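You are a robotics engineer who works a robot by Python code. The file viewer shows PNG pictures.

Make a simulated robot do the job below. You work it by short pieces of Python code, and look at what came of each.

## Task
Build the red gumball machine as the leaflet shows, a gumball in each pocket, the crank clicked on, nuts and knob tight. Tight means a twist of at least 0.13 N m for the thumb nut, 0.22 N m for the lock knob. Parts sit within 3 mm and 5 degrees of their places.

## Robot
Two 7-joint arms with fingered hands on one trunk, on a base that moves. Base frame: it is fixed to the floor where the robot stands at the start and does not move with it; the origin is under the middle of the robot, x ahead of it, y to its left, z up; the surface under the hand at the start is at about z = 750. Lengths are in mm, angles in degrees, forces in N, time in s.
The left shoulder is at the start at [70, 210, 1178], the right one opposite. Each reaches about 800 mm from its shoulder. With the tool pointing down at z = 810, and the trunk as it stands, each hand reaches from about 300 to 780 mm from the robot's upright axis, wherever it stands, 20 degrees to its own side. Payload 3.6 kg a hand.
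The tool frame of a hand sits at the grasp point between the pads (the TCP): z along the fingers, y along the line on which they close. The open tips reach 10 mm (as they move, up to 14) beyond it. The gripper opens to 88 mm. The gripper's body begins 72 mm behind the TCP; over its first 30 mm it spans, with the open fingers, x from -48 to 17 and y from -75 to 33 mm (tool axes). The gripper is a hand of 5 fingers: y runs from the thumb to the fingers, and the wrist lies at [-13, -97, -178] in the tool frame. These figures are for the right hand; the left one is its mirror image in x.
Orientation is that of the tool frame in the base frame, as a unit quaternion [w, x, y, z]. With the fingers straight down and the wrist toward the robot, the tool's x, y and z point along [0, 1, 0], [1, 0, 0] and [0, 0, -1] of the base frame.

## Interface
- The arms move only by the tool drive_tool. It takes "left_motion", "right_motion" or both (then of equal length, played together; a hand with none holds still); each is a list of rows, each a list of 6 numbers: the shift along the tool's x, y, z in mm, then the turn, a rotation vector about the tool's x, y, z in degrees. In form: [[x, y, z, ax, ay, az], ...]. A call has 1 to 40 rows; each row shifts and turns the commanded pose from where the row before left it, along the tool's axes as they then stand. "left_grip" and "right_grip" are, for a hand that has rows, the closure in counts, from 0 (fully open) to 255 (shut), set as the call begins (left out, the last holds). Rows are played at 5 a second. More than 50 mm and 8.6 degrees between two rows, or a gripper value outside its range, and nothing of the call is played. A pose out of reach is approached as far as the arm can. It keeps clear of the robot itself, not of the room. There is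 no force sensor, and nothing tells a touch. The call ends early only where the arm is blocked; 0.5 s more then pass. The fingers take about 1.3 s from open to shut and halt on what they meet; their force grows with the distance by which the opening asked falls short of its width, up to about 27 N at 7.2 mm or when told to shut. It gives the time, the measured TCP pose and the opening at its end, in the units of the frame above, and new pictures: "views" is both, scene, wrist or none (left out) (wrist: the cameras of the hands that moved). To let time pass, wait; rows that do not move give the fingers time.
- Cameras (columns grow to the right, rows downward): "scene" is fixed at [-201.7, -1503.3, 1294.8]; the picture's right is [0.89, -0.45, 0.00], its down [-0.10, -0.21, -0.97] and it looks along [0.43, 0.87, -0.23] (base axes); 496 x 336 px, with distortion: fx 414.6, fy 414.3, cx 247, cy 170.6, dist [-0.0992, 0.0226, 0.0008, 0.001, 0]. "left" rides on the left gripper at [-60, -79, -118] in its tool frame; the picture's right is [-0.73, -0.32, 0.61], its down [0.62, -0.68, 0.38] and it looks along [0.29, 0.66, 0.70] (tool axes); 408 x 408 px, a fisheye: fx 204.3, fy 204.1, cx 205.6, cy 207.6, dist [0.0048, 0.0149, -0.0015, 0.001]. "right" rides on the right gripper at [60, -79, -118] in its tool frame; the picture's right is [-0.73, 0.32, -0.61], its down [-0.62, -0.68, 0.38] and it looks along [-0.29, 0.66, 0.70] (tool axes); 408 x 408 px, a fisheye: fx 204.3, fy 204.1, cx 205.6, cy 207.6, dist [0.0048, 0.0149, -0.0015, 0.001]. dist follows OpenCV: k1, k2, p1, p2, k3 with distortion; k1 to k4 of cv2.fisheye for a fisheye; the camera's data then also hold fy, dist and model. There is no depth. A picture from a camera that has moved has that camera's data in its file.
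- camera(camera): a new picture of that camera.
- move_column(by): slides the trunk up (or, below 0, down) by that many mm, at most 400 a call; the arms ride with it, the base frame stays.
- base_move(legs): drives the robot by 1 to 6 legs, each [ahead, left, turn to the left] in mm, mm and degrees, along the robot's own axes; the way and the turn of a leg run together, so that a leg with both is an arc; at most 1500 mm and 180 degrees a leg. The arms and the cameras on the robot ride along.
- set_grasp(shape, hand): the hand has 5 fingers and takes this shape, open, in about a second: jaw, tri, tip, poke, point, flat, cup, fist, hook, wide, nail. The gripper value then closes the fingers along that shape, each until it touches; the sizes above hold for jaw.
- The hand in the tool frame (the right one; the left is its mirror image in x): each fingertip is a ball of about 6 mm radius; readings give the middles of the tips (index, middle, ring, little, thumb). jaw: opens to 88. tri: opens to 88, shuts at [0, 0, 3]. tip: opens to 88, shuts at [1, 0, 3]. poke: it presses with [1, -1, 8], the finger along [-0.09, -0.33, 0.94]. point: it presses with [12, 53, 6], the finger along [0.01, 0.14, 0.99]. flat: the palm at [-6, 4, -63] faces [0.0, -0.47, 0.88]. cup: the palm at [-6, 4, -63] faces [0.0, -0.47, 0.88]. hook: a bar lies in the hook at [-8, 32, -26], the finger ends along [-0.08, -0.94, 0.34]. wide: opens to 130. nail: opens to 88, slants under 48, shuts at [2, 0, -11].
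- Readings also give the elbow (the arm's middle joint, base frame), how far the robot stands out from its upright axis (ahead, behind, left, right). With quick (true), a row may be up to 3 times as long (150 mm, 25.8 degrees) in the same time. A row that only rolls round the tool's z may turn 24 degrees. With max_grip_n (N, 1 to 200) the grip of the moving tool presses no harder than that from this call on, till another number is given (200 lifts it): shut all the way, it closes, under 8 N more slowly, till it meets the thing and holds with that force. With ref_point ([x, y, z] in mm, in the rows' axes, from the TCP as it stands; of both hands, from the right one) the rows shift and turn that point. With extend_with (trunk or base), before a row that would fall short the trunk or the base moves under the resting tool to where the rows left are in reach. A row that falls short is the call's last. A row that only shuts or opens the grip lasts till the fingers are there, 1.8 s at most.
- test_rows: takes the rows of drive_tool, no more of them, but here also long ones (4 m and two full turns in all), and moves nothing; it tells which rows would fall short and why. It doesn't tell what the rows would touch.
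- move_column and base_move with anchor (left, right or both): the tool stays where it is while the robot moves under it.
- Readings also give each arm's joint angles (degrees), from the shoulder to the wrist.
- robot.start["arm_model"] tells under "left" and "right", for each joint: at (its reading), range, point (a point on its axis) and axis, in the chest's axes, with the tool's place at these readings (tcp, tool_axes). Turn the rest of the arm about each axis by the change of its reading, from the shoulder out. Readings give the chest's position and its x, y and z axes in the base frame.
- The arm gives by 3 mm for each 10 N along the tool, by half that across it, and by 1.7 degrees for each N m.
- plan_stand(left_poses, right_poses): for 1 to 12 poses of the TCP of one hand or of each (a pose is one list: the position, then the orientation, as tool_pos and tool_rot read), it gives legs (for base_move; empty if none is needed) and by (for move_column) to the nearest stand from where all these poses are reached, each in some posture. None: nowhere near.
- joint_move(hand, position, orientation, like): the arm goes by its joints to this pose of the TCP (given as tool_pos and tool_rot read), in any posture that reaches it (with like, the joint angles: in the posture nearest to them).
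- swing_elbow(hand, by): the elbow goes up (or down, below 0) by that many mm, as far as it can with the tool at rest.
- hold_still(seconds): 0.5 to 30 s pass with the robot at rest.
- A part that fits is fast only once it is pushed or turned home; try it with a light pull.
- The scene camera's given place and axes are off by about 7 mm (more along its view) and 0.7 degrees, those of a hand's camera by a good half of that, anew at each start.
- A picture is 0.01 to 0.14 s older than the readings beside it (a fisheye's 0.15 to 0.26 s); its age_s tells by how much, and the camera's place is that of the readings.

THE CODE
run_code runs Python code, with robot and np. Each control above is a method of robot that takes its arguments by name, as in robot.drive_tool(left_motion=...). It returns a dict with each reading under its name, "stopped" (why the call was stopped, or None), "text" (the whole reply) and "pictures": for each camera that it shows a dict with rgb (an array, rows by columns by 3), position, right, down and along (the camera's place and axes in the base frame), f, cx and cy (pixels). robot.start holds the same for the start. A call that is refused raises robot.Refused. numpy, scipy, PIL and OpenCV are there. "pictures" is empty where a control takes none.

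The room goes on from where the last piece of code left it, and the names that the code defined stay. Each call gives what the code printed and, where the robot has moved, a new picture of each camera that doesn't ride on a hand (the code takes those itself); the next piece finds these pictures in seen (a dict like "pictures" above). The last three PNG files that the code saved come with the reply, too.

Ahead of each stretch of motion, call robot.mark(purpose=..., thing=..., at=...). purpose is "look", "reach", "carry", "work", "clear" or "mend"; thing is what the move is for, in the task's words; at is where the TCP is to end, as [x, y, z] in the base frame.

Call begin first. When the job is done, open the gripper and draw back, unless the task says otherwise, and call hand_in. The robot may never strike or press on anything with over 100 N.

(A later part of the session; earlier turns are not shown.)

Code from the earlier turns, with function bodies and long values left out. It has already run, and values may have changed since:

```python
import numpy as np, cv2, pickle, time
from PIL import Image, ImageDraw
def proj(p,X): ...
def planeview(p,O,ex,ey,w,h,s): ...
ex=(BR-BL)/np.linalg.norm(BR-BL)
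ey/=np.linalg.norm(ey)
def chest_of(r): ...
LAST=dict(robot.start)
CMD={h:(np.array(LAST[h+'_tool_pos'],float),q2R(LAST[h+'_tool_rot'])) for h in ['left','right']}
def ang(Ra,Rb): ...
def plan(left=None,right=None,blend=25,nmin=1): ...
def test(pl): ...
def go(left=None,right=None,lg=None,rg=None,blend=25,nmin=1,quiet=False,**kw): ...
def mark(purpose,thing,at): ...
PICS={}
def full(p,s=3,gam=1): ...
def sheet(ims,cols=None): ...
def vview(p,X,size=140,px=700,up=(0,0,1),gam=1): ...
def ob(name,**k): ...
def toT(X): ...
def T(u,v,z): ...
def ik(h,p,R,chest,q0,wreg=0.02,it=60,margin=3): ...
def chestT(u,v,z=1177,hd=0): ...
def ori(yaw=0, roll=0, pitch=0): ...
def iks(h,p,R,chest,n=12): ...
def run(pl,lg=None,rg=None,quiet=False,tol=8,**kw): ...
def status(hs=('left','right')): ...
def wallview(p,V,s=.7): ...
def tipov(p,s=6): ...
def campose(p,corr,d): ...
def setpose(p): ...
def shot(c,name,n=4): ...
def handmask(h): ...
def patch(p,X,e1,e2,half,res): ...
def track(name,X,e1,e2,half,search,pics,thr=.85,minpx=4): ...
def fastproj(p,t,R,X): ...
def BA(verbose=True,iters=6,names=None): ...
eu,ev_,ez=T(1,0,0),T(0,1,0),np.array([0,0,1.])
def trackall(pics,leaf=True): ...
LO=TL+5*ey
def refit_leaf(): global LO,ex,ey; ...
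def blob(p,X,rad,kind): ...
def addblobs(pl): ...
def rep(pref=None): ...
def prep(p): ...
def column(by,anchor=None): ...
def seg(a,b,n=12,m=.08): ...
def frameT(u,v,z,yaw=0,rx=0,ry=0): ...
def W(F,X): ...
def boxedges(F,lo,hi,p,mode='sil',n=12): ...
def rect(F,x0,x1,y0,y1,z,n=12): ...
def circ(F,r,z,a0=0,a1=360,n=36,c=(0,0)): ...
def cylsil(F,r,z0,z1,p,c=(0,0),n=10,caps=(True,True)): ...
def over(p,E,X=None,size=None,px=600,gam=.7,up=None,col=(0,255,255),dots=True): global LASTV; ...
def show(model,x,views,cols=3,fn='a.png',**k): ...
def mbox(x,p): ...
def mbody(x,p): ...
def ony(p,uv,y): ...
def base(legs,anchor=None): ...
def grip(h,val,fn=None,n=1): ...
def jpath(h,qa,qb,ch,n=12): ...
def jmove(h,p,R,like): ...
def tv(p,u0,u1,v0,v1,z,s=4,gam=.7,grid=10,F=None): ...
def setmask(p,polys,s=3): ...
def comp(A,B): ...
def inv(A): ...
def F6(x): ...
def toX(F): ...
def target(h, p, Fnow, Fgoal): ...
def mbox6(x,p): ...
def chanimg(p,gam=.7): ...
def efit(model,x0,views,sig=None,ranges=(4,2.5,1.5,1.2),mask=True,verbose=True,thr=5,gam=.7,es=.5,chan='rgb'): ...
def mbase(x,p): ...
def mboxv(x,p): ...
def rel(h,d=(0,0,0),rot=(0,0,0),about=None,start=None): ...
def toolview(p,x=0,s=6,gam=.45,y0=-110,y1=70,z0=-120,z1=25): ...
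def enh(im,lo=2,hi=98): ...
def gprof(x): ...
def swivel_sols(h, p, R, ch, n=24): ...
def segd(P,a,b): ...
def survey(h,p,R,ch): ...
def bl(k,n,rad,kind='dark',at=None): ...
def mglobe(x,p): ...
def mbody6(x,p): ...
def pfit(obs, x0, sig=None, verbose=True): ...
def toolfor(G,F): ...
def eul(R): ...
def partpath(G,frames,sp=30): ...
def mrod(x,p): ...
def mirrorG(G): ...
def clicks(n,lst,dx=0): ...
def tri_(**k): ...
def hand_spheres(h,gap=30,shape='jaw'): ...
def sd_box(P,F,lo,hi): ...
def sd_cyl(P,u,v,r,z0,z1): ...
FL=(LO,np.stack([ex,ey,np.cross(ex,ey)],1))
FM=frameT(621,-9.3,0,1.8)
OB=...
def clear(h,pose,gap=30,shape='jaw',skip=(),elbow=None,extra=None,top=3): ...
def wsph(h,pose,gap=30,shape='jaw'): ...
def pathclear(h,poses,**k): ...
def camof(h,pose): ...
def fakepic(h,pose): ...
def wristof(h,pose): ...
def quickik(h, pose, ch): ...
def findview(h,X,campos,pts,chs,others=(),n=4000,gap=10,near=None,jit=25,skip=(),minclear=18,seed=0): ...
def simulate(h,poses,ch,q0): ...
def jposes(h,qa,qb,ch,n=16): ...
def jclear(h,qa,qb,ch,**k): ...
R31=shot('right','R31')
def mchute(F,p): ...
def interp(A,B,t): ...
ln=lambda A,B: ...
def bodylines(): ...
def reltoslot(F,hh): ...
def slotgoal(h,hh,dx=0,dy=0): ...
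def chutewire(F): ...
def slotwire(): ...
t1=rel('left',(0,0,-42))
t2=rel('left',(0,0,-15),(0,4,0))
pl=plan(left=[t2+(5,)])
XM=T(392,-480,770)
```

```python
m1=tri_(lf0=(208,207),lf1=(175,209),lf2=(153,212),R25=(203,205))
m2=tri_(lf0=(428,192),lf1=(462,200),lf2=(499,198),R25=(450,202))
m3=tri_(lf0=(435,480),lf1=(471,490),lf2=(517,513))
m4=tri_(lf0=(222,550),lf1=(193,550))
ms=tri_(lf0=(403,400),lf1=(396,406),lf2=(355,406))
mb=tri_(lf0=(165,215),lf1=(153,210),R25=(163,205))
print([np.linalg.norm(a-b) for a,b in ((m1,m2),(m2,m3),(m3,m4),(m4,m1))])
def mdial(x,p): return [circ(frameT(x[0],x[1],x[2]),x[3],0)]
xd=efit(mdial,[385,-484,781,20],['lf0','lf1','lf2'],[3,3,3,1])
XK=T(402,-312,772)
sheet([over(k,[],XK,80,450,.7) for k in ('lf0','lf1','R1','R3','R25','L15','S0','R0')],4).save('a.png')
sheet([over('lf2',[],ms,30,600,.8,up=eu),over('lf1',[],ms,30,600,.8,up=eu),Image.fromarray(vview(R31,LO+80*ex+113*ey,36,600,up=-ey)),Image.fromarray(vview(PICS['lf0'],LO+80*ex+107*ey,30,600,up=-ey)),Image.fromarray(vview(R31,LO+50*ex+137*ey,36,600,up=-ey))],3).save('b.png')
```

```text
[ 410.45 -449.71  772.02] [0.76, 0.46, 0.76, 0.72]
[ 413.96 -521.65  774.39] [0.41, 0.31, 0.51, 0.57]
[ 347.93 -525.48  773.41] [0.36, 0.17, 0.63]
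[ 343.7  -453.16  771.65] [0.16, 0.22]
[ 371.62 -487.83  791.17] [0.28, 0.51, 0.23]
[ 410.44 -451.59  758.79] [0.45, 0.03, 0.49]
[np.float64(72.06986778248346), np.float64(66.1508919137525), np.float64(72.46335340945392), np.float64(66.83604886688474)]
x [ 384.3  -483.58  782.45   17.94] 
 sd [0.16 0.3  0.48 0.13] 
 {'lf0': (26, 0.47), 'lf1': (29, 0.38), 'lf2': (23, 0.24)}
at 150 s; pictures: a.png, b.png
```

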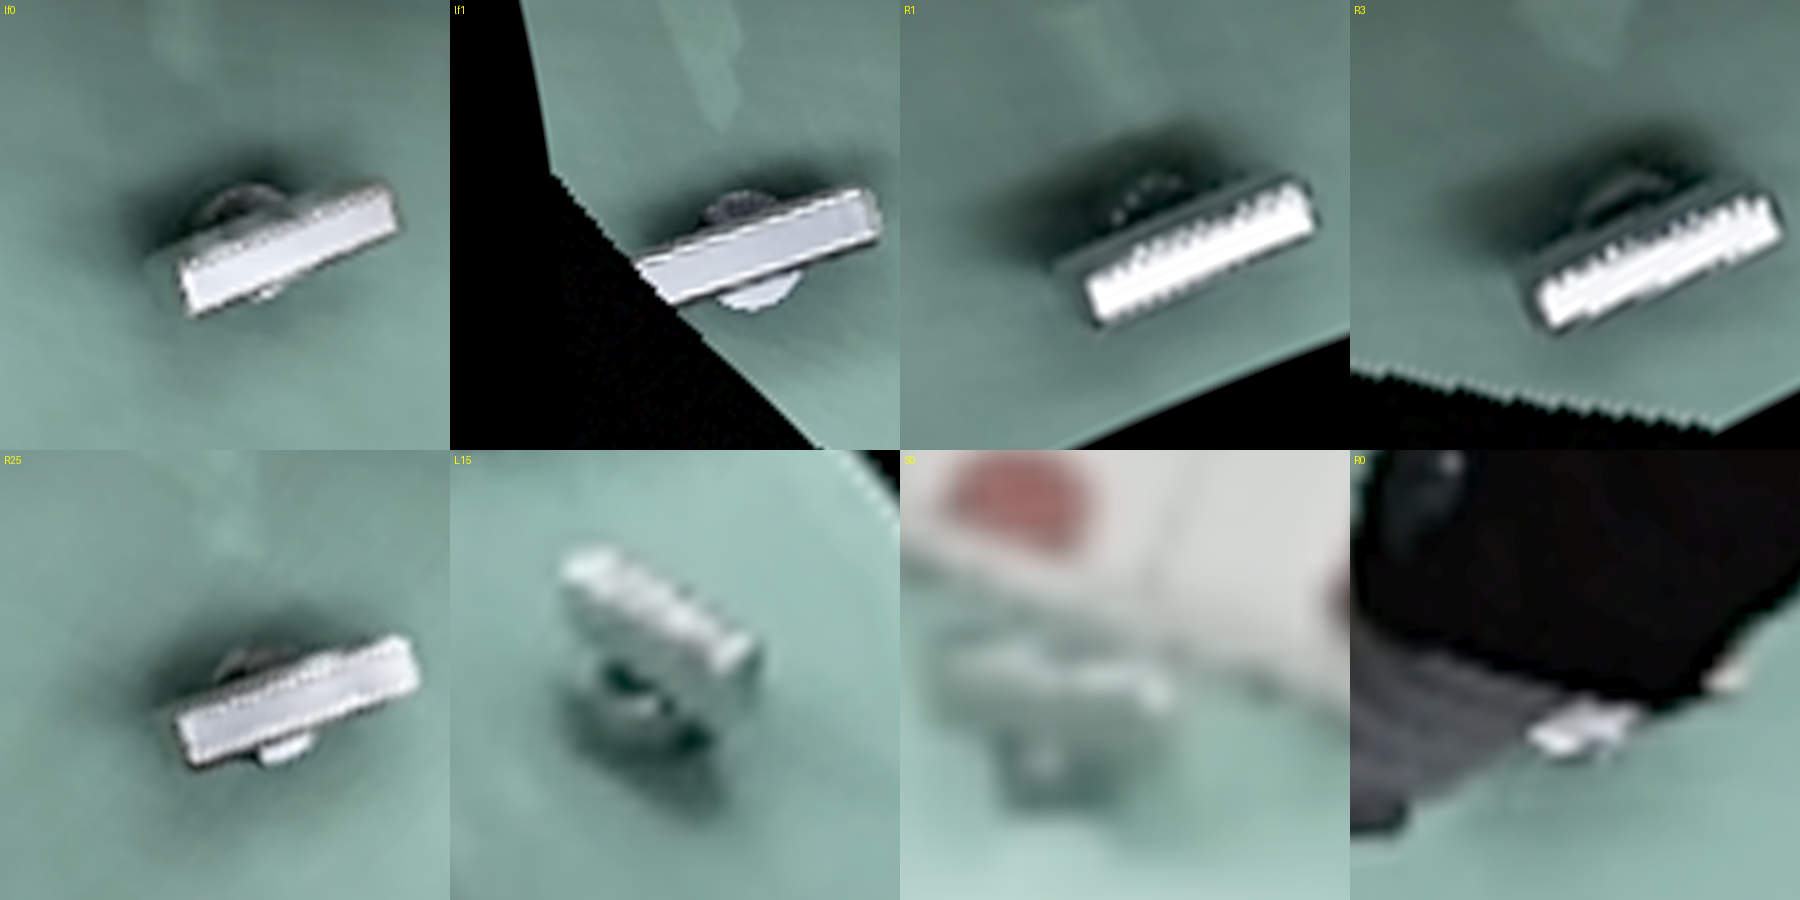

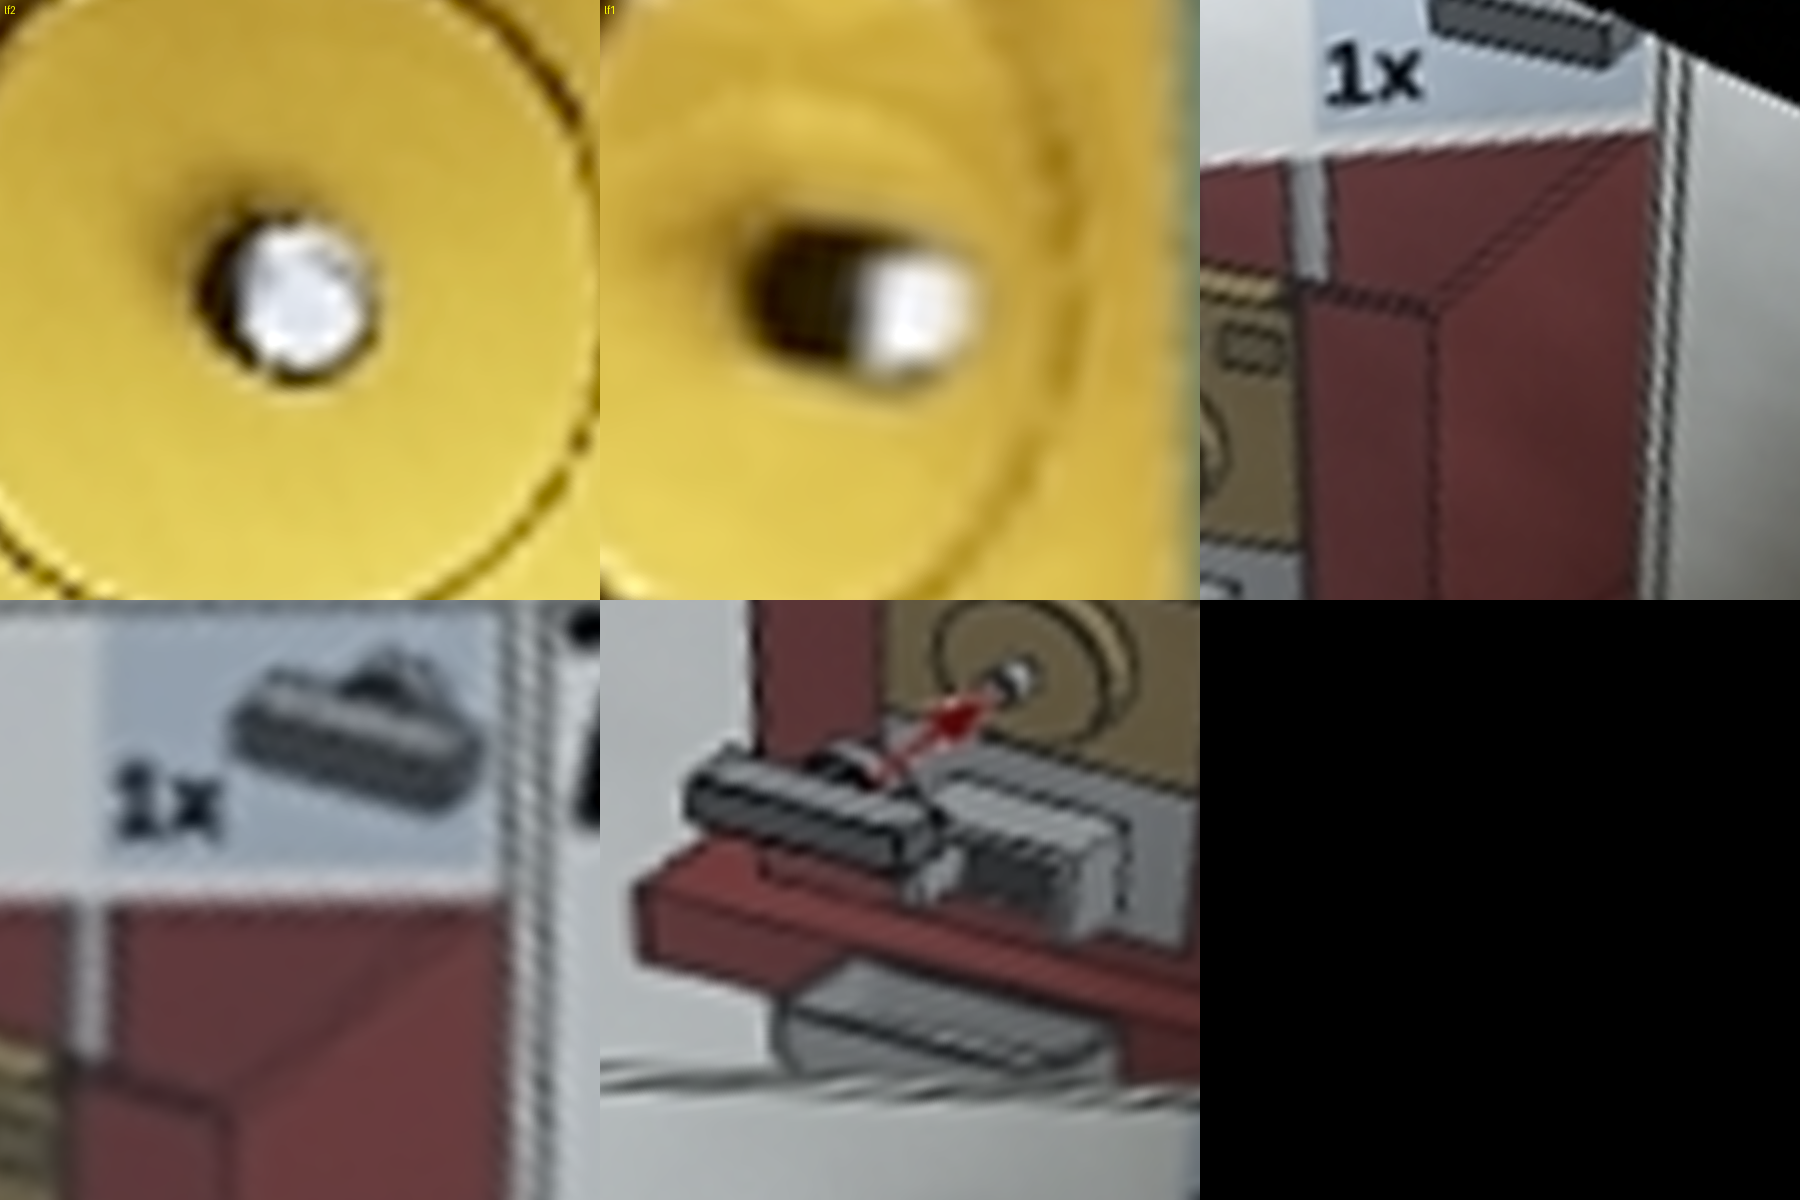

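```python
Zm=T(np.cos(np.radians(2.9)),np.sin(np.radians(2.9)),0); Fme=(T(379,-487.5,767.3),np.stack([ez,np.cross(Zm,ez),Zm],1))
pickm=(W(Fme,[3,0,22]),ori(92.9,0,0)); Gme=comp(inv(pickm),Fme)
OB['chute']=lambda P:sd_box(P,FM,[-90,-38,788],[-60,36,836])
ch=chest_of(LAST)
print(clear('right',pickm,86,'tri',skip=('mech',)),quickik('right',pickm,ch)[:2])
tm=toolfor(Gme,slotgoal(10,33)); tm2=toolfor(Gme,slotgoal(-42,33))
for t in (tm,tm2): print(toT(t[0]),clear('right',t,72,'tri'),quickik('right',t,ch)[:2])
survey('right',*pickm,ch); survey('right',*tm,ch)
pts=np.array([T(557,v,z) for v in (-50,30) for z in (800,975)])
vl=findview('left',T(557,0,905),T(528,135,985),pts,[ch],[wsph('right',tm,72,'tri'),wsph('right',tm2,72,'tri')],n=9000,near=(T(500,200,950),ori(-60)))
```

```text
[(10, 'table'), (18, 'leaf'), (42, 'wood')] (np.float64(465.1310059674864), [np.float64(56.10233248373624), np.float64(72.71376005205559), np.float64(91.98866455983134)])
[554.65 -11.8  964.5 ] [(51, 'body'), (66, 'rod'), (72, 'leaf')] (np.float64(377.53816801081314), [np.float64(73.44014156944013), np.float64(58.91092731591426), np.float64(42.12251394385851)])
[554.69 -11.72 912.5 ] [(0, 'body'), (59, 'leaf'), (60, 'chute')] (np.float64(409.53426670384954), [np.float64(74.2432693114427), np.float64(58.66243724082369), np.float64(40.273148163127026)])
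dist 464 wrist [ 418. -583.  948.]
  ph 60 [  61.   80. -104.   90.  132.  -52. -112.] elbow [ 204. -605. 1146.] margin 29 j6 leaf 188 rod 609
  ph 75 [  11.   77.  -44.   90.  117.  -61. -105.] elbow [ 173. -601. 1107.] margin 20 j6 leaf 188 rod 609
  ph 90 [  -6.   68.  -17.   90.  105.  -71. -100.] elbow [ 150. -588. 1065.] margin 10 j6 leaf 188 rod 609
dist 379 wrist [ 381. -116.  977.]
  ph 60 [  90.    7. -135.  113.  -31.  -78.   41.] elbow [ 443. -323. 1174.] margin 3 j6 leaf 203 rod 262
  ph 75 [  81.   15. -124.  113.  -36.  -71.   30.] elbow [ 432. -362. 1127.] margin 10 j6 leaf 203 rod 262
  ph 90 [  69.   20. -112.  113.  -40.  -63.   20.] elbow [ 410. -389. 1078.] margin 18 j6 leaf 201 rod 262
  ph 105 [ 57.  24. -99. 113. -42. -55.   8.] elbow [ 378. -404. 1028.] margin 26 j6 leaf 203 rod 262
  ph 120 [ 43.  24. -84. 113. -42. -47.  -4.] elbow [ 338. -405.  982.] margin 31 j4 leaf 203 rod 262
  ph 135 [ 30.  21. -71. 113. -39. -38. -18.] elbow [ 294. -393.  942.] margin 31 j4 leaf 203 rod 262
  ph 150 [ 19.  16. -58. 113. -32. -31. -37.] elbow [ 247. -368.  912.] margin 31 j4 leaf 203 rod 262
  ph 165 [  9.   9. -47. 113. -17. -25. -62.] elbow [ 202. -332.  892.] margin 31 j4 leaf 203 rod 262
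  ph 180 [  1.  -0. -38. 113.   3. -24. -93.] elbow [ 161. -287.  886.] margin 23 j2 leaf 203 rod 262
26 tcp [613. 120. 886.] eul [-49.  -1.  -7.] (32, 'body') cam [509. 153. 993.] px [286. 100.] [(448, array([19., 36., 57.]))]
29 tcp [638. 102. 905.] eul [-52.   7. -13.] (23, 'body') cam [519. 140. 994.] px [309. 110.] [(447, array([13., 29., 50.]))]
32 tcp [655. 103. 912.] eul [-45.   5. -19.] (29, 'body') cam [528. 135. 993.] px [351. 118.] [(448, array([ 8., 22., 42.]))]
35 tcp [656. 101. 934.] eul [-57.  20. -16.] (38, 'body') cam [ 524.  144. 1001.] px [317.  96.] [(437, array([ 8., 25., 46.]))]
at 150 s; pictures: none, as the robot has not moved
```

```python
import inspect
import os,glob
print(os.getcwd(), sorted(glob.glob('*.png')))
print(list(PICS.keys()))
for n in ['pickm','tm','tm2']:
    ps=globals()[n]; print(n,toT(ps[0]),eul(ps[1]))
print([ (toT(p[0]),eul(p[1])) for p in vl[:3]])
```

```text
/workdir/runs/start0 ['a.png', 'b.png', 'c.png', 'left.png', 'right.png', 'scene.png']
['L0', 'R0', 'S0', 'lf0', 'lf1', 'lf2', 'L1', 'R1', 'S1', 'L2', 'R2', 'L3', 'R3', 'L4', 'R4', 'L5', 'R5', 'L6', 'L7', 'L8', 'L9', 'L10', 'L11', 'R11', 'L12', 'R12', 'L13', 'R13', 'L14', 'R15', 'L15', 'R16', 'R17', 'L17', 'R18', 'L18', 'R19', 'L19', 'R20', 'R21', 'L21', 'S21', 'R22', 'L22', 'R23', 'L23', 'R24', 'L24', 'R25', 'L25', 'R26', 'L26', 'R27', 'L27', 'R28', 'L28', 'R29', 'L29', 'R30', 'L30', 'R31', 'L32', 'L33', 'L34', 'L35', 'R35', 'L36', 'R36', 'L37', 'R37', 'L38', 'R38', 'L39', 'R39']
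pickm [ 400.97 -486.39  770.3 ] [92.9  0.   0. ]
tm [554.65 -11.8  964.5 ] [ -27.67  -89.91 -119.91]
tm2 [554.69 -11.72 912.5 ] [ -27.67  -89.91 -119.91]
[(array([613.43, 120.35, 885.96]), array([-49.42,  -0.76,  -7.4 ])), (array([638.17, 101.56, 905.15]), array([-52.21,   6.64, -13.39])), (array([654.64, 102.86, 912.27]), array([-44.84,   4.54, -19.15]))]
at 150 s; pictures: none, as the robot has not moved
```

```python
best=[n for n in PICS if n[0] in 'RLl']
# which pictures see the leaflet large
for n in best:
    p=PICS[n]
    try:
        q=proj(p,W(FL,[(0,0,0),(415,0,0),(415,300,0),(0,300,0)]))
        if q.min()>-20 and q.max()<430:
            a=.5*abs(np.cross(q[2]-q[0],q[3]-q[1])); print(n,round(float(a)),end='; ')
    except Exception as e: pass
shot('right','R40'); shot('left','L40'); shot('scene','S40')
sheet([full(PICS['L40'],2),full(PICS['R40'],2)]).save('a.png'); full(PICS['S40'],3).save('b.png')
```

```text
R0 19828; R1 39205; R2 31483; R3 36336; L15 4804; L17 4821; L18 4815; L19 4778; L21 6645; L22 7999; L23 7994; L24 7999; R25 61011; R26 61272; R27 61190; L27 5106; R28 61226; L28 4562; R29 61182; L29 4297; R30 61159; L30 5519; L35 17037; L36 16370; L37 15612; L38 11383; L39 10990;
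at 150 s; pictures: a.png, b.png
```

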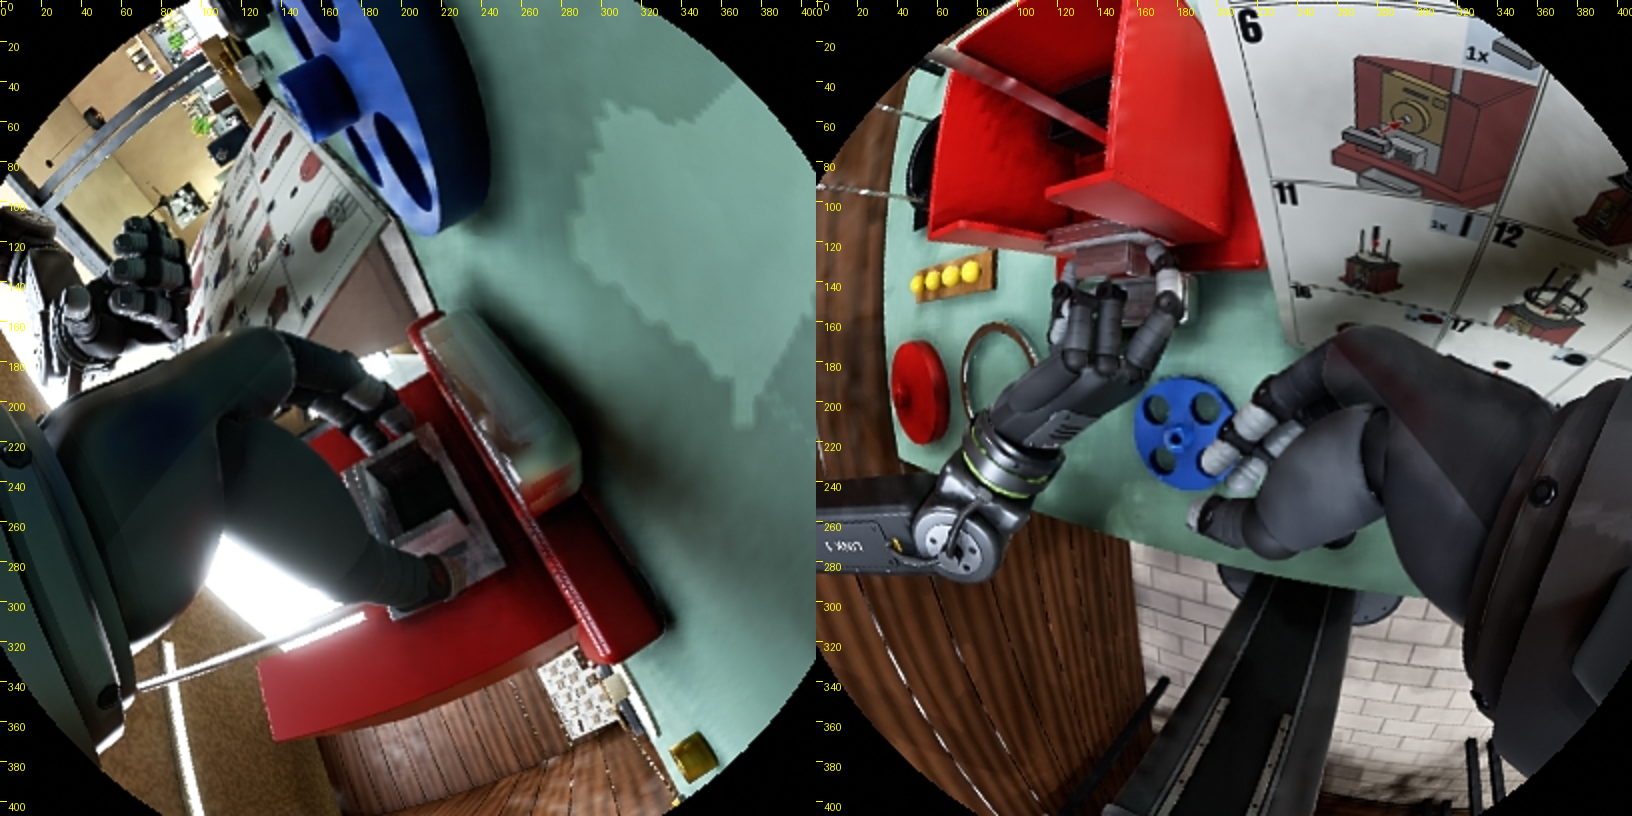

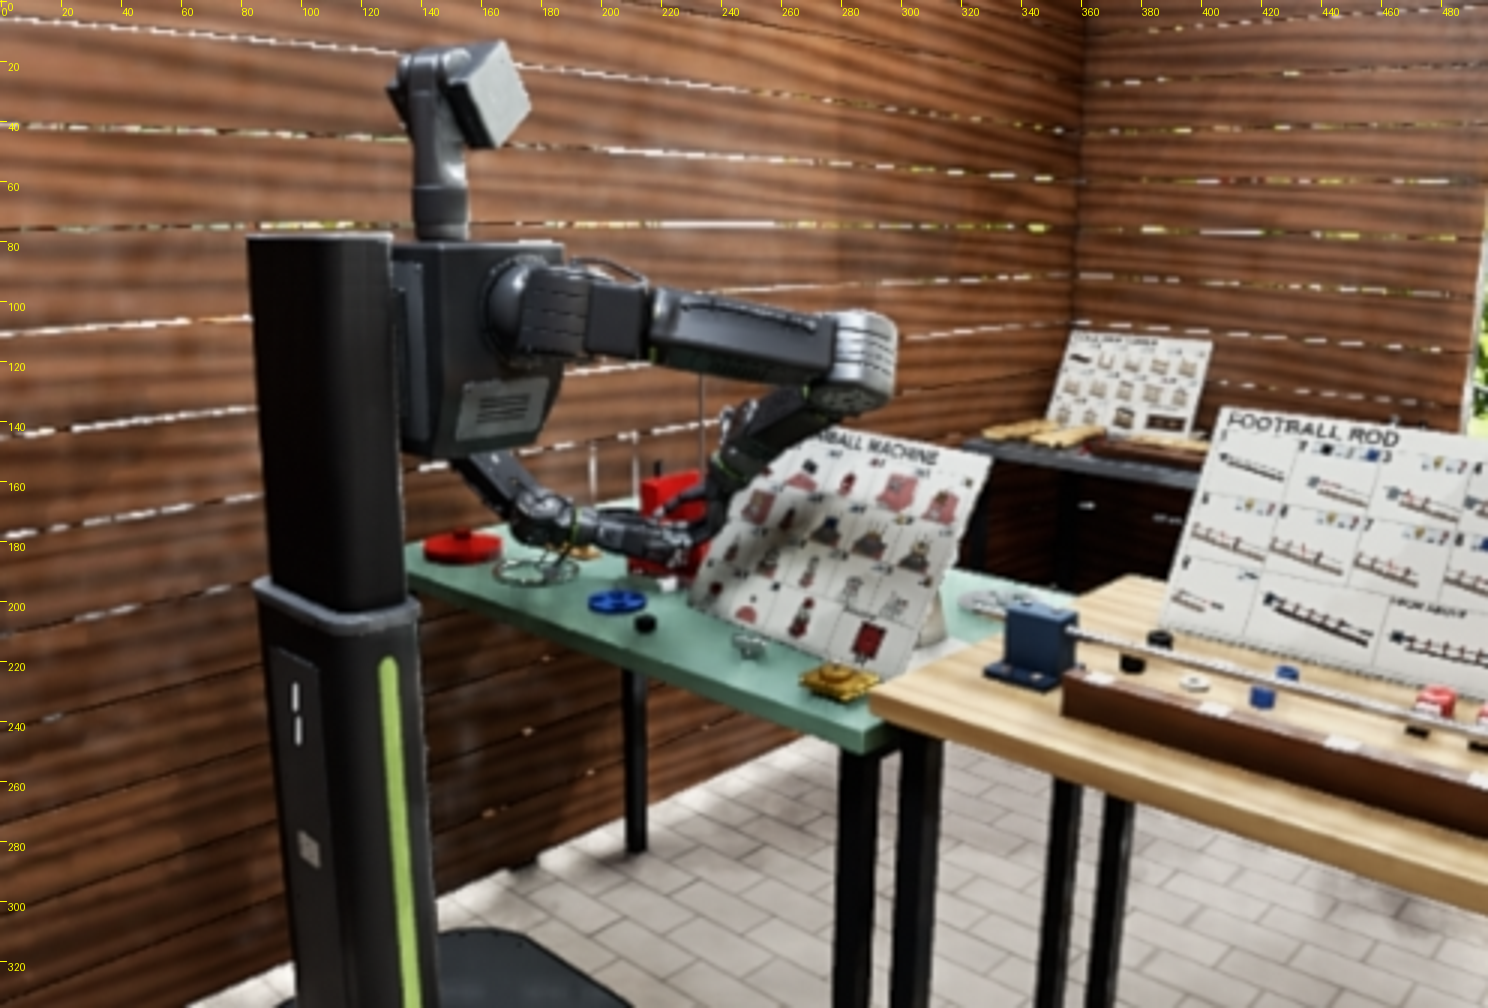

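```python
def lv(n,s=4,x0=0,x1=415,y0=0,y1=300):
    p=PICS[n]; return Image.fromarray(planeview(p,W(FL,[x0,y1,0]),FL[1][:,0],-FL[1][:,1],x1-x0,y1-y0,s).astype(np.uint8))
print(toT(FL[0]),toT(FL[1].T))
lv('R25',4).save('a.png'); lv('R2',4).save('b.png'); lv('R1',4).save('c.png')
```

```text
[ 634.34 -126.11 1010.17] [[-0.12 -0.99  0.01]
 [-0.5   0.05 -0.86]
 [ 0.86 -0.11 -0.5 ]]
at 150 s; pictures: a.png, b.png, c.png
```

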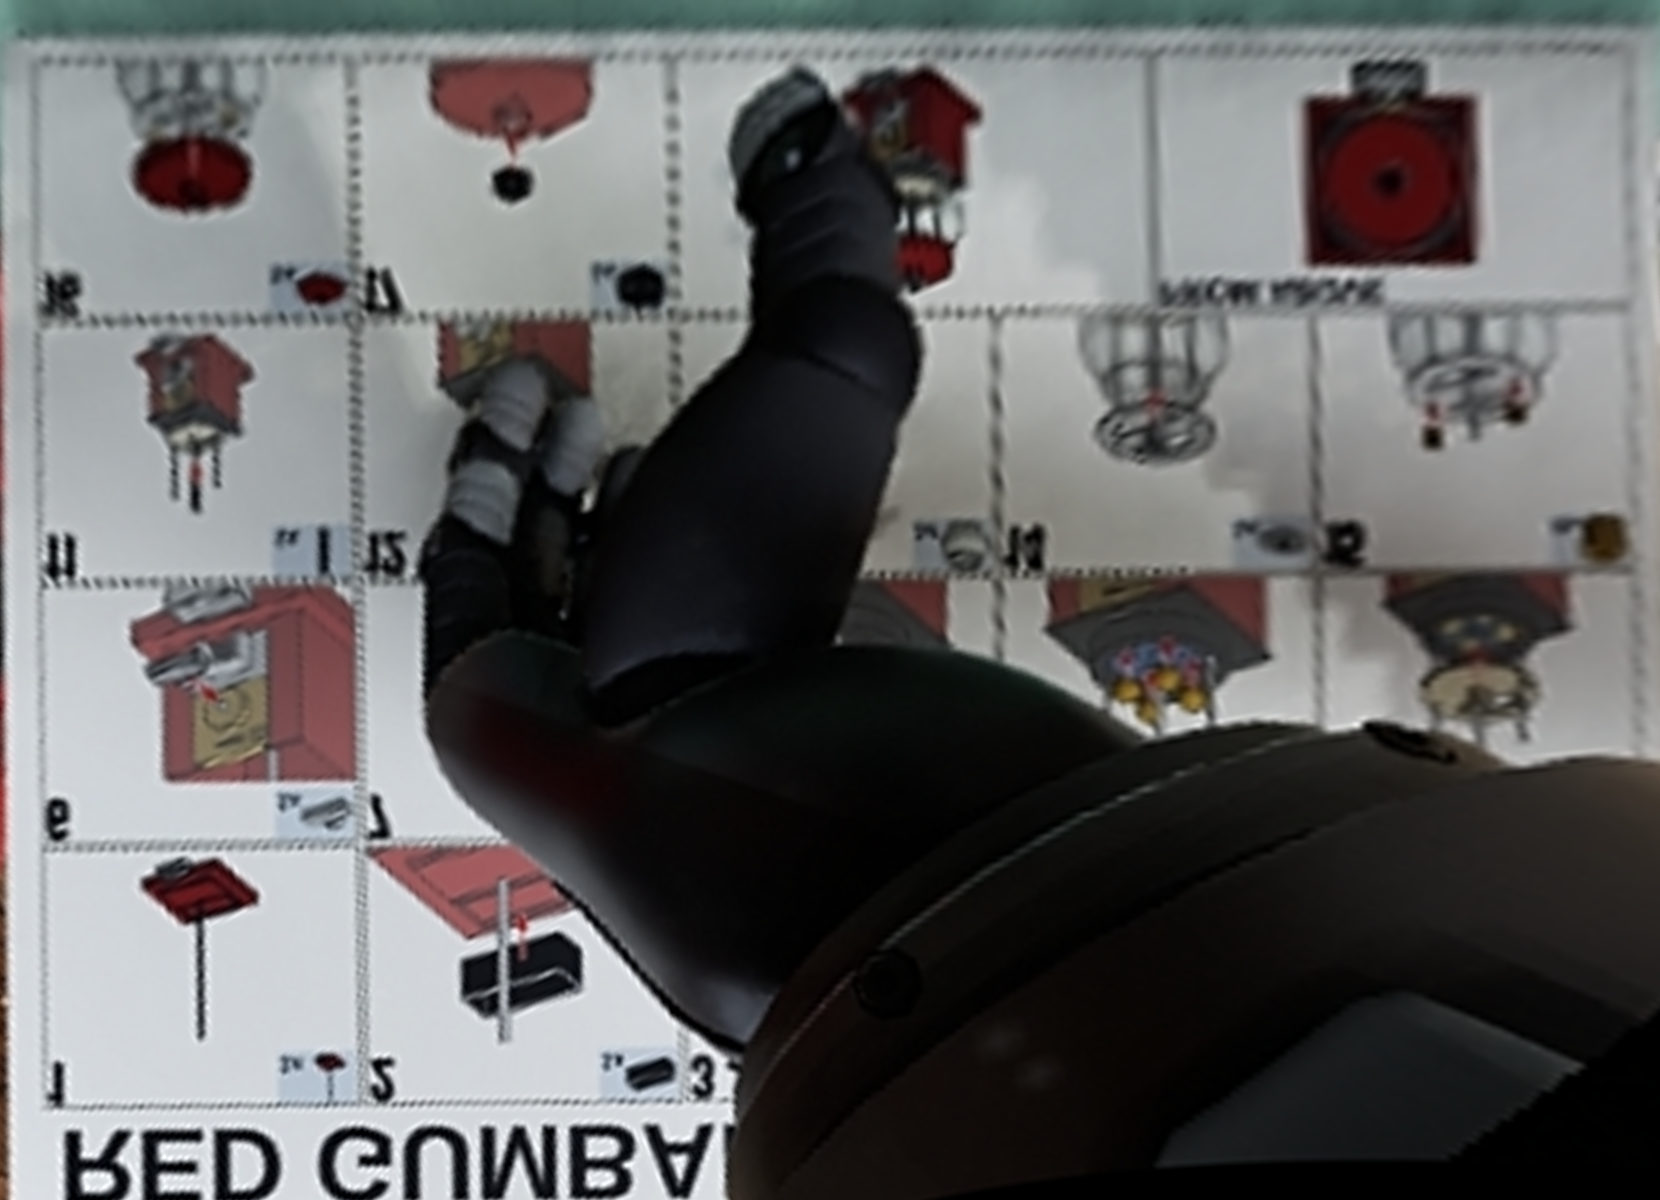

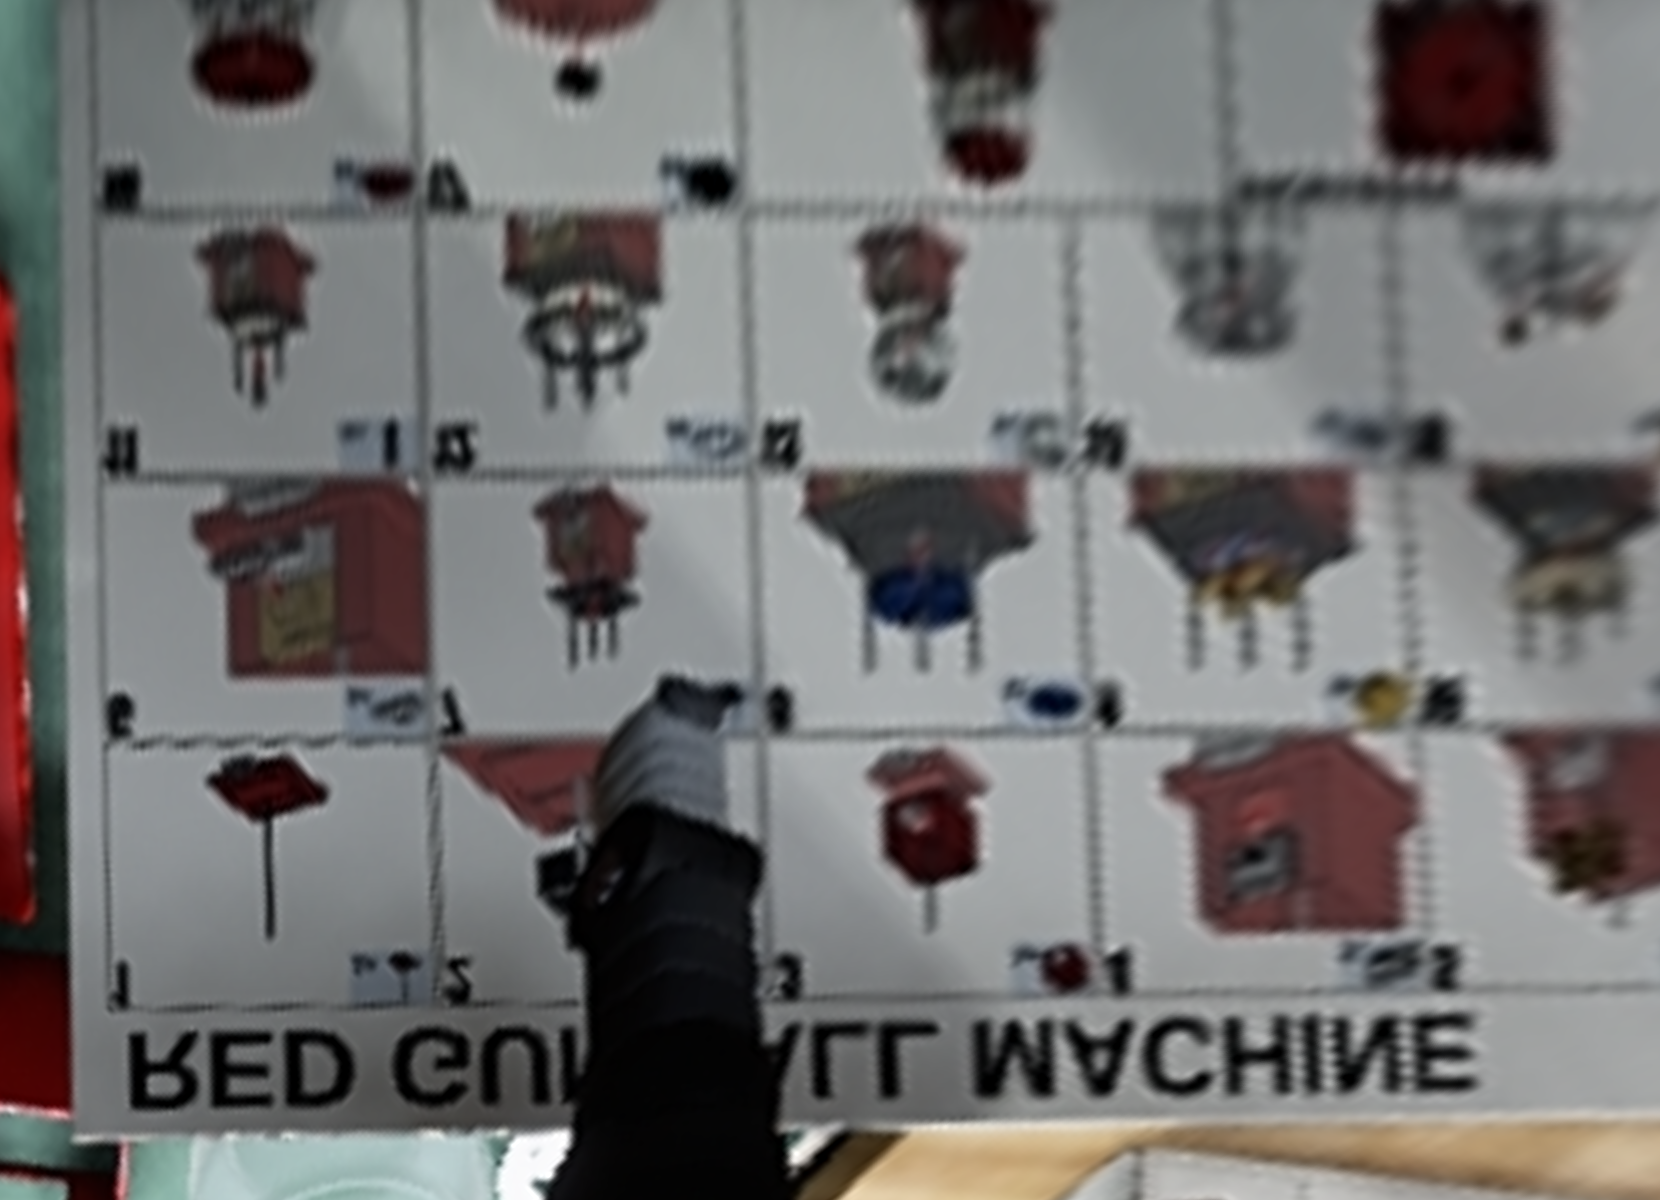

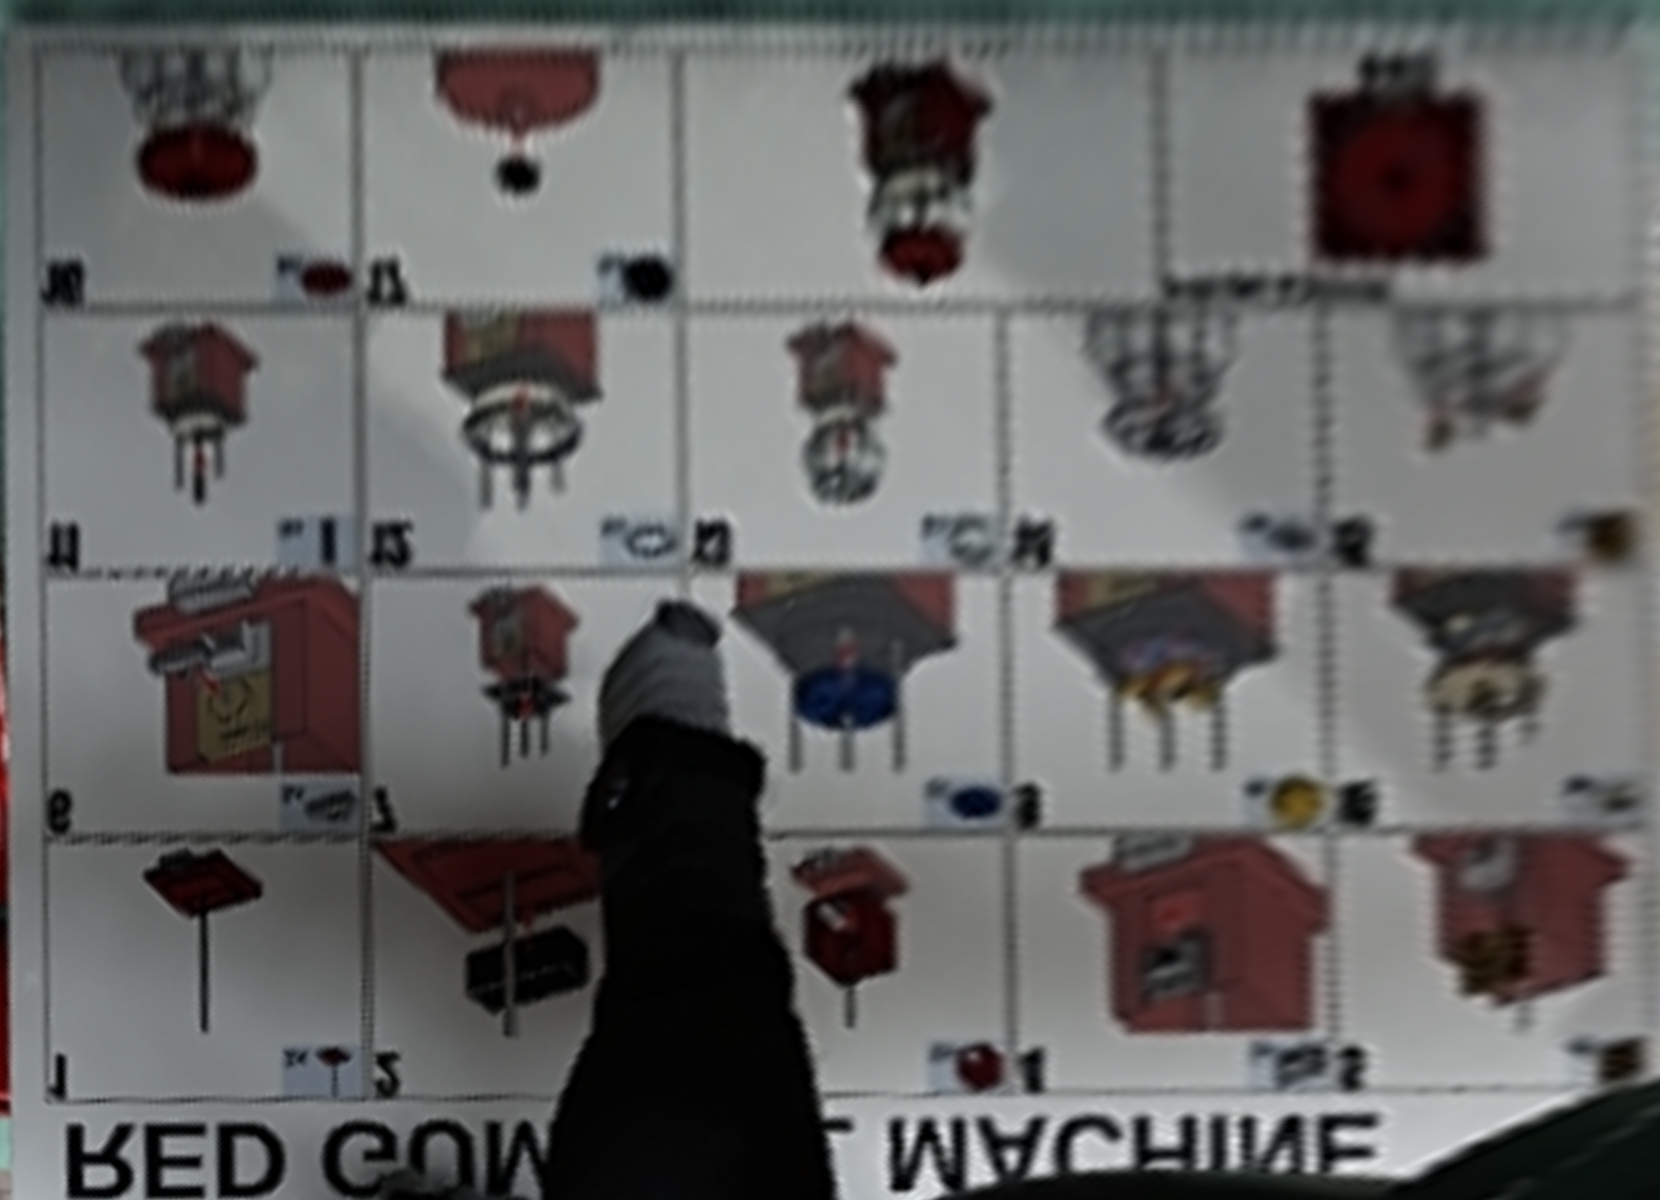

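```python
np.set_printoptions(precision=1,suppress=True,linewidth=170)
ch=chest_of(LAST)
print(toT(CMD['left'][1].T))
l1=rel('left',(-40,0,4)); l2=rel('left',(-70,25,50),(0,0,0))
lm=interp(l2,vl[0],.5); lm=(T(520,105,900),lm[1])
Lw=[l1+(22,),l2,lm,vl[0]]
pre=(pickm[0]+[0,0,45],pickm[1])
rm=interp(CMD['right'],pre,.5); rm=(T(395,-300,880),rm[1])
Rw=[rm,pre]
pl=plan(left=Lw,right=Rw); test(pl)
for h in pl:
    S=simulate(h,pl[h],ch,LAST[h+'_joint angles']); print(h); print(S[::2])
    print(pathclear(h,pl[h],gap=56 if h=='left' else 88,shape='tri'))
print(min(np.linalg.norm(wsph('left',a)[:,None,:3]-wsph('right',b)[None,:,:3],axis=2).min() for a,b in zip(pl['left'],pl['right'])))
survey('right',*pre,ch); survey('right',*pickm,ch); survey('right',*tm,ch); survey('left',*vl[0],ch)
```

```text
[[ 0.3 -0.   1. ]
 [ 0.  -1.  -0. ]
 [ 1.   0.  -0.3]]
19 rows: every row is in reach
left fingertips at the last pose, as now bent (base frame): [[562.0, 295.0, 887.0], [570.0, 308.0, 886.0], [538.0, 343.0, 931.0], [541.0, 353.0, 937.0], [508.0, 335.0, 879.0]]
right fingertips at the last pose, as now bent (base frame): [[532.0, -317.0, 812.0], [545.0, -311.0, 811.0], [558.0, -305.0, 815.0], [569.0, -299.0, 825.0], [545.0, -336.0, 812.0]]
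left
[[  53.1   45.1 -112.9  109.5  -57.7  -47.4   39.4    0.1  317.4  311.6 1042.7]
 [  51.7   48.2 -114.5  116.3  -58.2  -51.    35.6    0.   304.3  324.2 1044.7]
 [  55.4   58.3 -115.5  128.6  -54.   -49.6   33.1    0.   279.7  360.5 1078.8]
 [  61.1   64.4 -113.6  131.5  -42.   -42.6   37.4    0.   267.1  378.5 1107.5]
 [  68.3   69.8 -112.7  132.1  -26.9  -34.2   39.2    0.   253.6  391.7 1134.3]
 [  78.2   73.5 -114.9  130.1   -6.8  -25.7   35.8    0.   243.6  399.7 1158.3]
 [  88.7   70.5 -120.7  123.6   14.8  -19.9   31.     0.   261.4  394.  1175.6]
 [  99.6   63.5 -130.8  114.6   36.8  -13.    26.6    0.1  293.3  377.9 1200.6]
 [ 105.9   55.  -139.1  103.9   97.9   -6.6  -17.4    0.1  326.2  353.4 1224.6]
 [  93.8   56.1 -122.    94.6  116.9  -19.3  -33.4    0.   328.2  353.8 1190.6]]
[((-10, 0), 'chute'), ((9, 12), 'body'), ((14, 0), 'table'), ((16, 0), 'base'), ((25, 0), 'ring')]
right
[[  80.1   46.  -109.9  111.3  103.3  -39.1   84.5    0.1  363.2 -509.1 1142.3]
 [  79.4   52.6 -108.7  113.4  104.1  -41.7   65.4    0.   338.8 -534.1 1144.4]
 [  78.7   59.  -107.5  115.2  104.9  -44.1   46.3    0.3  312.1 -556.1 1147.8]
 [  77.9   65.5 -106.3  116.8  106.1  -46.5   26.7    0.3  283.3 -574.9 1152.1]
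 [  77.1   72.  -105.   117.8  107.9  -48.6    6.4    0.   252.5 -590.4 1157.4]
 [  75.2   76.5 -104.1  115.6  111.   -50.   -16.     0.   229.9 -599.  1159.9]
 [  73.    79.8 -103.4  111.9  114.7  -51.2  -39.3    0.   212.2 -604.3 1161.7]
 [  70.8   82.6 -102.9  107.3  119.2  -52.6  -63.1    0.   197.7 -607.8 1163.6]
 [  68.5   84.4 -102.7  101.6  124.2  -54.4  -87.4    0.   187.4 -609.9 1164.8]
 [  66.8   85.2 -102.8   96.5  128.2  -56.2 -105.7    0.2  183.  -610.6 1164.8]]
[((16, 18), 'mech'), ((38, 0), 'leaf'), ((43, 18), 'wood'), ((48, 13), 'crank'), ((55, 18), 'table')]
83.25625278999473
dist 442 wrist [ 418. -583.  993.]
  ph 60 [  98.   83. -138.   96.  133.  -53. -109.] elbow [ 194. -610. 1179.] margin 9 j3 leaf 177 rod 609
  ph 75 [   4.   82.  -33.   96.  119.  -63. -101.] elbow [ 164. -609. 1135.] margin 18 j6 leaf 177 rod 609
  ph 90 [-13.  72.  -7.  96. 108. -73. -96.] elbow [ 142. -597. 1088.] margin 8 j6 leaf 177 rod 609
dist 464 wrist [ 418. -583.  948.]
  ph 60 [  61.   80. -104.   90.  132.  -52. -112.] elbow [ 204. -605. 1146.] margin 29 j6 leaf 188 rod 609
  ph 75 [  11.   77.  -44.   90.  117.  -61. -105.] elbow [ 173. -601. 1107.] margin 20 j6 leaf 188 rod 609
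  ph 90 [  -6.   68.  -17.   90.  105.  -71. -100.] elbow [ 150. -588. 1065.] margin 10 j6 leaf 188 rod 609
dist 379 wrist [ 381. -116.  977.]
  ph 60 [  90.    7. -135.  113.  -31.  -78.   41.] elbow [ 443. -323. 1174.] margin 3 j6 leaf 203 rod 262
  ph 75 [  81.   15. -124.  113.  -36.  -71.   30.] elbow [ 432. -362. 1127.] margin 10 j6 leaf 203 rod 262
  ph 90 [  69.   20. -112.  113.  -40.  -63.   20.] elbow [ 410. -389. 1078.] margin 18 j6 leaf 201 rod 262
  ph 105 [ 57.  24. -99. 113. -42. -55.   8.] elbow [ 378. -404. 1028.] margin 26 j6 leaf 203 rod 262
  ph 120 [ 43.  24. -84. 113. -42. -47.  -4.] elbow [ 338. -405.  982.] margin 31 j4 leaf 203 rod 262
  ph 135 [ 30.  21. -71. 113. -39. -38. -18.] elbow [ 294. -393.  942.] margin 31 j4 leaf 203 rod 262
  ph 150 [ 19.  16. -58. 113. -32. -31. -37.] elbow [ 247. -368.  912.] margin 31 j4 leaf 203 rod 262
  ph 165 [  9.   9. -47. 113. -17. -25. -62.] elbow [ 202. -332.  892.] margin 31 j4 leaf 203 rod 262
  ph 180 [  1.  -0. -38. 113.   3. -24. -93.] elbow [ 161. -287.  886.] margin 23 j2 leaf 203 rod 262
dist 449 wrist [ 547.  220. 1050.]
  ph 60 [ 101.   53. -133.   95.  132.  -15.  -44.] elbow [ 338.  345. 1213.] margin 14 j3 leaf 358 rod 240
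  ph 75 [  85.   58. -109.   95.  107.  -25.  -28.] elbow [ 318.  360. 1167.] margin 38 j3 leaf 358 rod 240
  ph 90 [ 64.  59. -81.  95.  93. -36. -24.] elbow [ 301.  363. 1118.] margin 45 j6 leaf 358 rod 240
  ph 105 [ 46.  55. -55.  95.  84. -47. -24.] elbow [ 286.  352. 1069.] margin 34 j6 leaf 358 rod 240
  ph 120 [ 33.  48. -35.  95.  75. -58. -27.] elbow [ 276.  329. 1023.] margin 23 j6 leaf 358 rod 240
  ph 135 [ 27.  38. -20.  95.  67. -69. -31.] elbow [272. 295. 984.] margin 12 j6 leaf 358 rod 240
  ph 150 [ 24.  28.  -8.  95.  59. -79. -36.] elbow [272. 252. 954.] margin 2 j6 leaf 358 rod 240
at 150 s; pictures: scene
```

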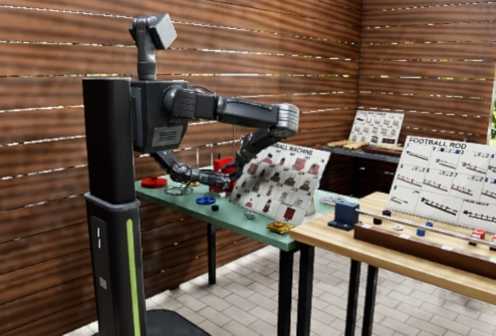

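```python
def summ(h,poses,q0=None,ch=None,gap=30,shape='jaw',skip=(),every=2,pr=True):
    ch=ch or chest_of(LAST); q0=LAST[h+'_joint angles'] if q0 is None else q0
    S=simulate(h,poses,ch,q0)
    if pr: print(h); print(np.vstack([S[:-1:every],S[-1:]])); print(pathclear(h,poses,gap=gap,shape=shape,skip=skip))
    return S
print(eul(lm[1]),eul(l2[1]))
res=[]
for y in (-75,-60,-45,-30,-10,10):
  for r in (-10,-30,-50,-70):
    for p_ in (0,-15,-30,-45,-60):
        m=(T(520,115,900),ori(y,r,p_))
        a=ang(l2[1],m[1])+ang(m[1],vl[0][1])
        if a>ang(l2[1],vl[0][1])+22: continue
        q=plan(left=[l1+(22,),l2,m,vl[0]])['left']; S=summ('left',q,pr=False)
        res.append((S[:,5].max(),np.abs(np.diff(S[:,:7],axis=0)).max(),a,y,r,p_,S[:,9].max(),pathclear('left',q[4:],gap=56,shape='tri')[0]))
res.sort(key=lambda r:r[0])
for r in res[:10]: print(np.round(r[:7]),r[7])
```

```text
[-63.1  36.3 -11.9] [-91.8  72.8   4. ]
[ -6.  67. 102. -45. -10. -15. 399.] ((17, 7), 'body')
[ 19.  33. 101. -60. -10. -15. 394.] ((17, 8), 'body')
at 150 s; pictures: none, as the robot has not moved
```

```python
res=[]
for y in (-90,-75,-60,-45,-30):
  for r in (10,25,40,55):
    for p_ in (30,15,0,-15,-30,-45):
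        m=(T(520,115,900),ori(y,r,p_))
        a=ang(l2[1],m[1])+ang(m[1],vl[0][1])
        if a>ang(l2[1],vl[0][1])+18: continue
        q=plan(left=[l1+(22,),l2,m,vl[0]])['left']; S=summ('left',q,pr=False)
        res.append((S[:,5].max(),np.abs(np.diff(S[:,:7],axis=0)).max(),a,y,r,p_,S[:,9].max(),pathclear('left',q[4:],gap=56,shape='tri')[0]))
res.sort(key=lambda r:r[0])
for r in res[:10]: print(np.round(r[:7]),r[7])
```

```text
[-28.  21.  98. -60.  40.  15. 375.] ((9, 6), 'body')
[-27.  18.  96. -60.  25.  15. 372.] ((12, 6), 'body')
[-25.  27.  96. -45.  40.   0. 381.] ((15, 5), 'body')
[-23.  30.  91. -45.  25.   0. 385.] ((13, 5), 'body')
[-23.  15.  94. -75.  25.  15. 378.] ((11, 7), 'body')
[-23.  20.  91. -75.  40.  15. 381.] ((10, 6), 'body')
[-22.  28.  89. -45.  10.   0. 389.] ((11, 7), 'body')
[-22.  23.  93. -75.  55.  15. 382.] ((8, 5), 'body')
[-19.  21.  98. -90.  25.  15. 381.] ((11, 7), 'body')
[-19.  21.  85. -60.  10.   0. 388.] ((14, 7), 'body')
at 150 s; pictures: none, as the robot has not moved
```

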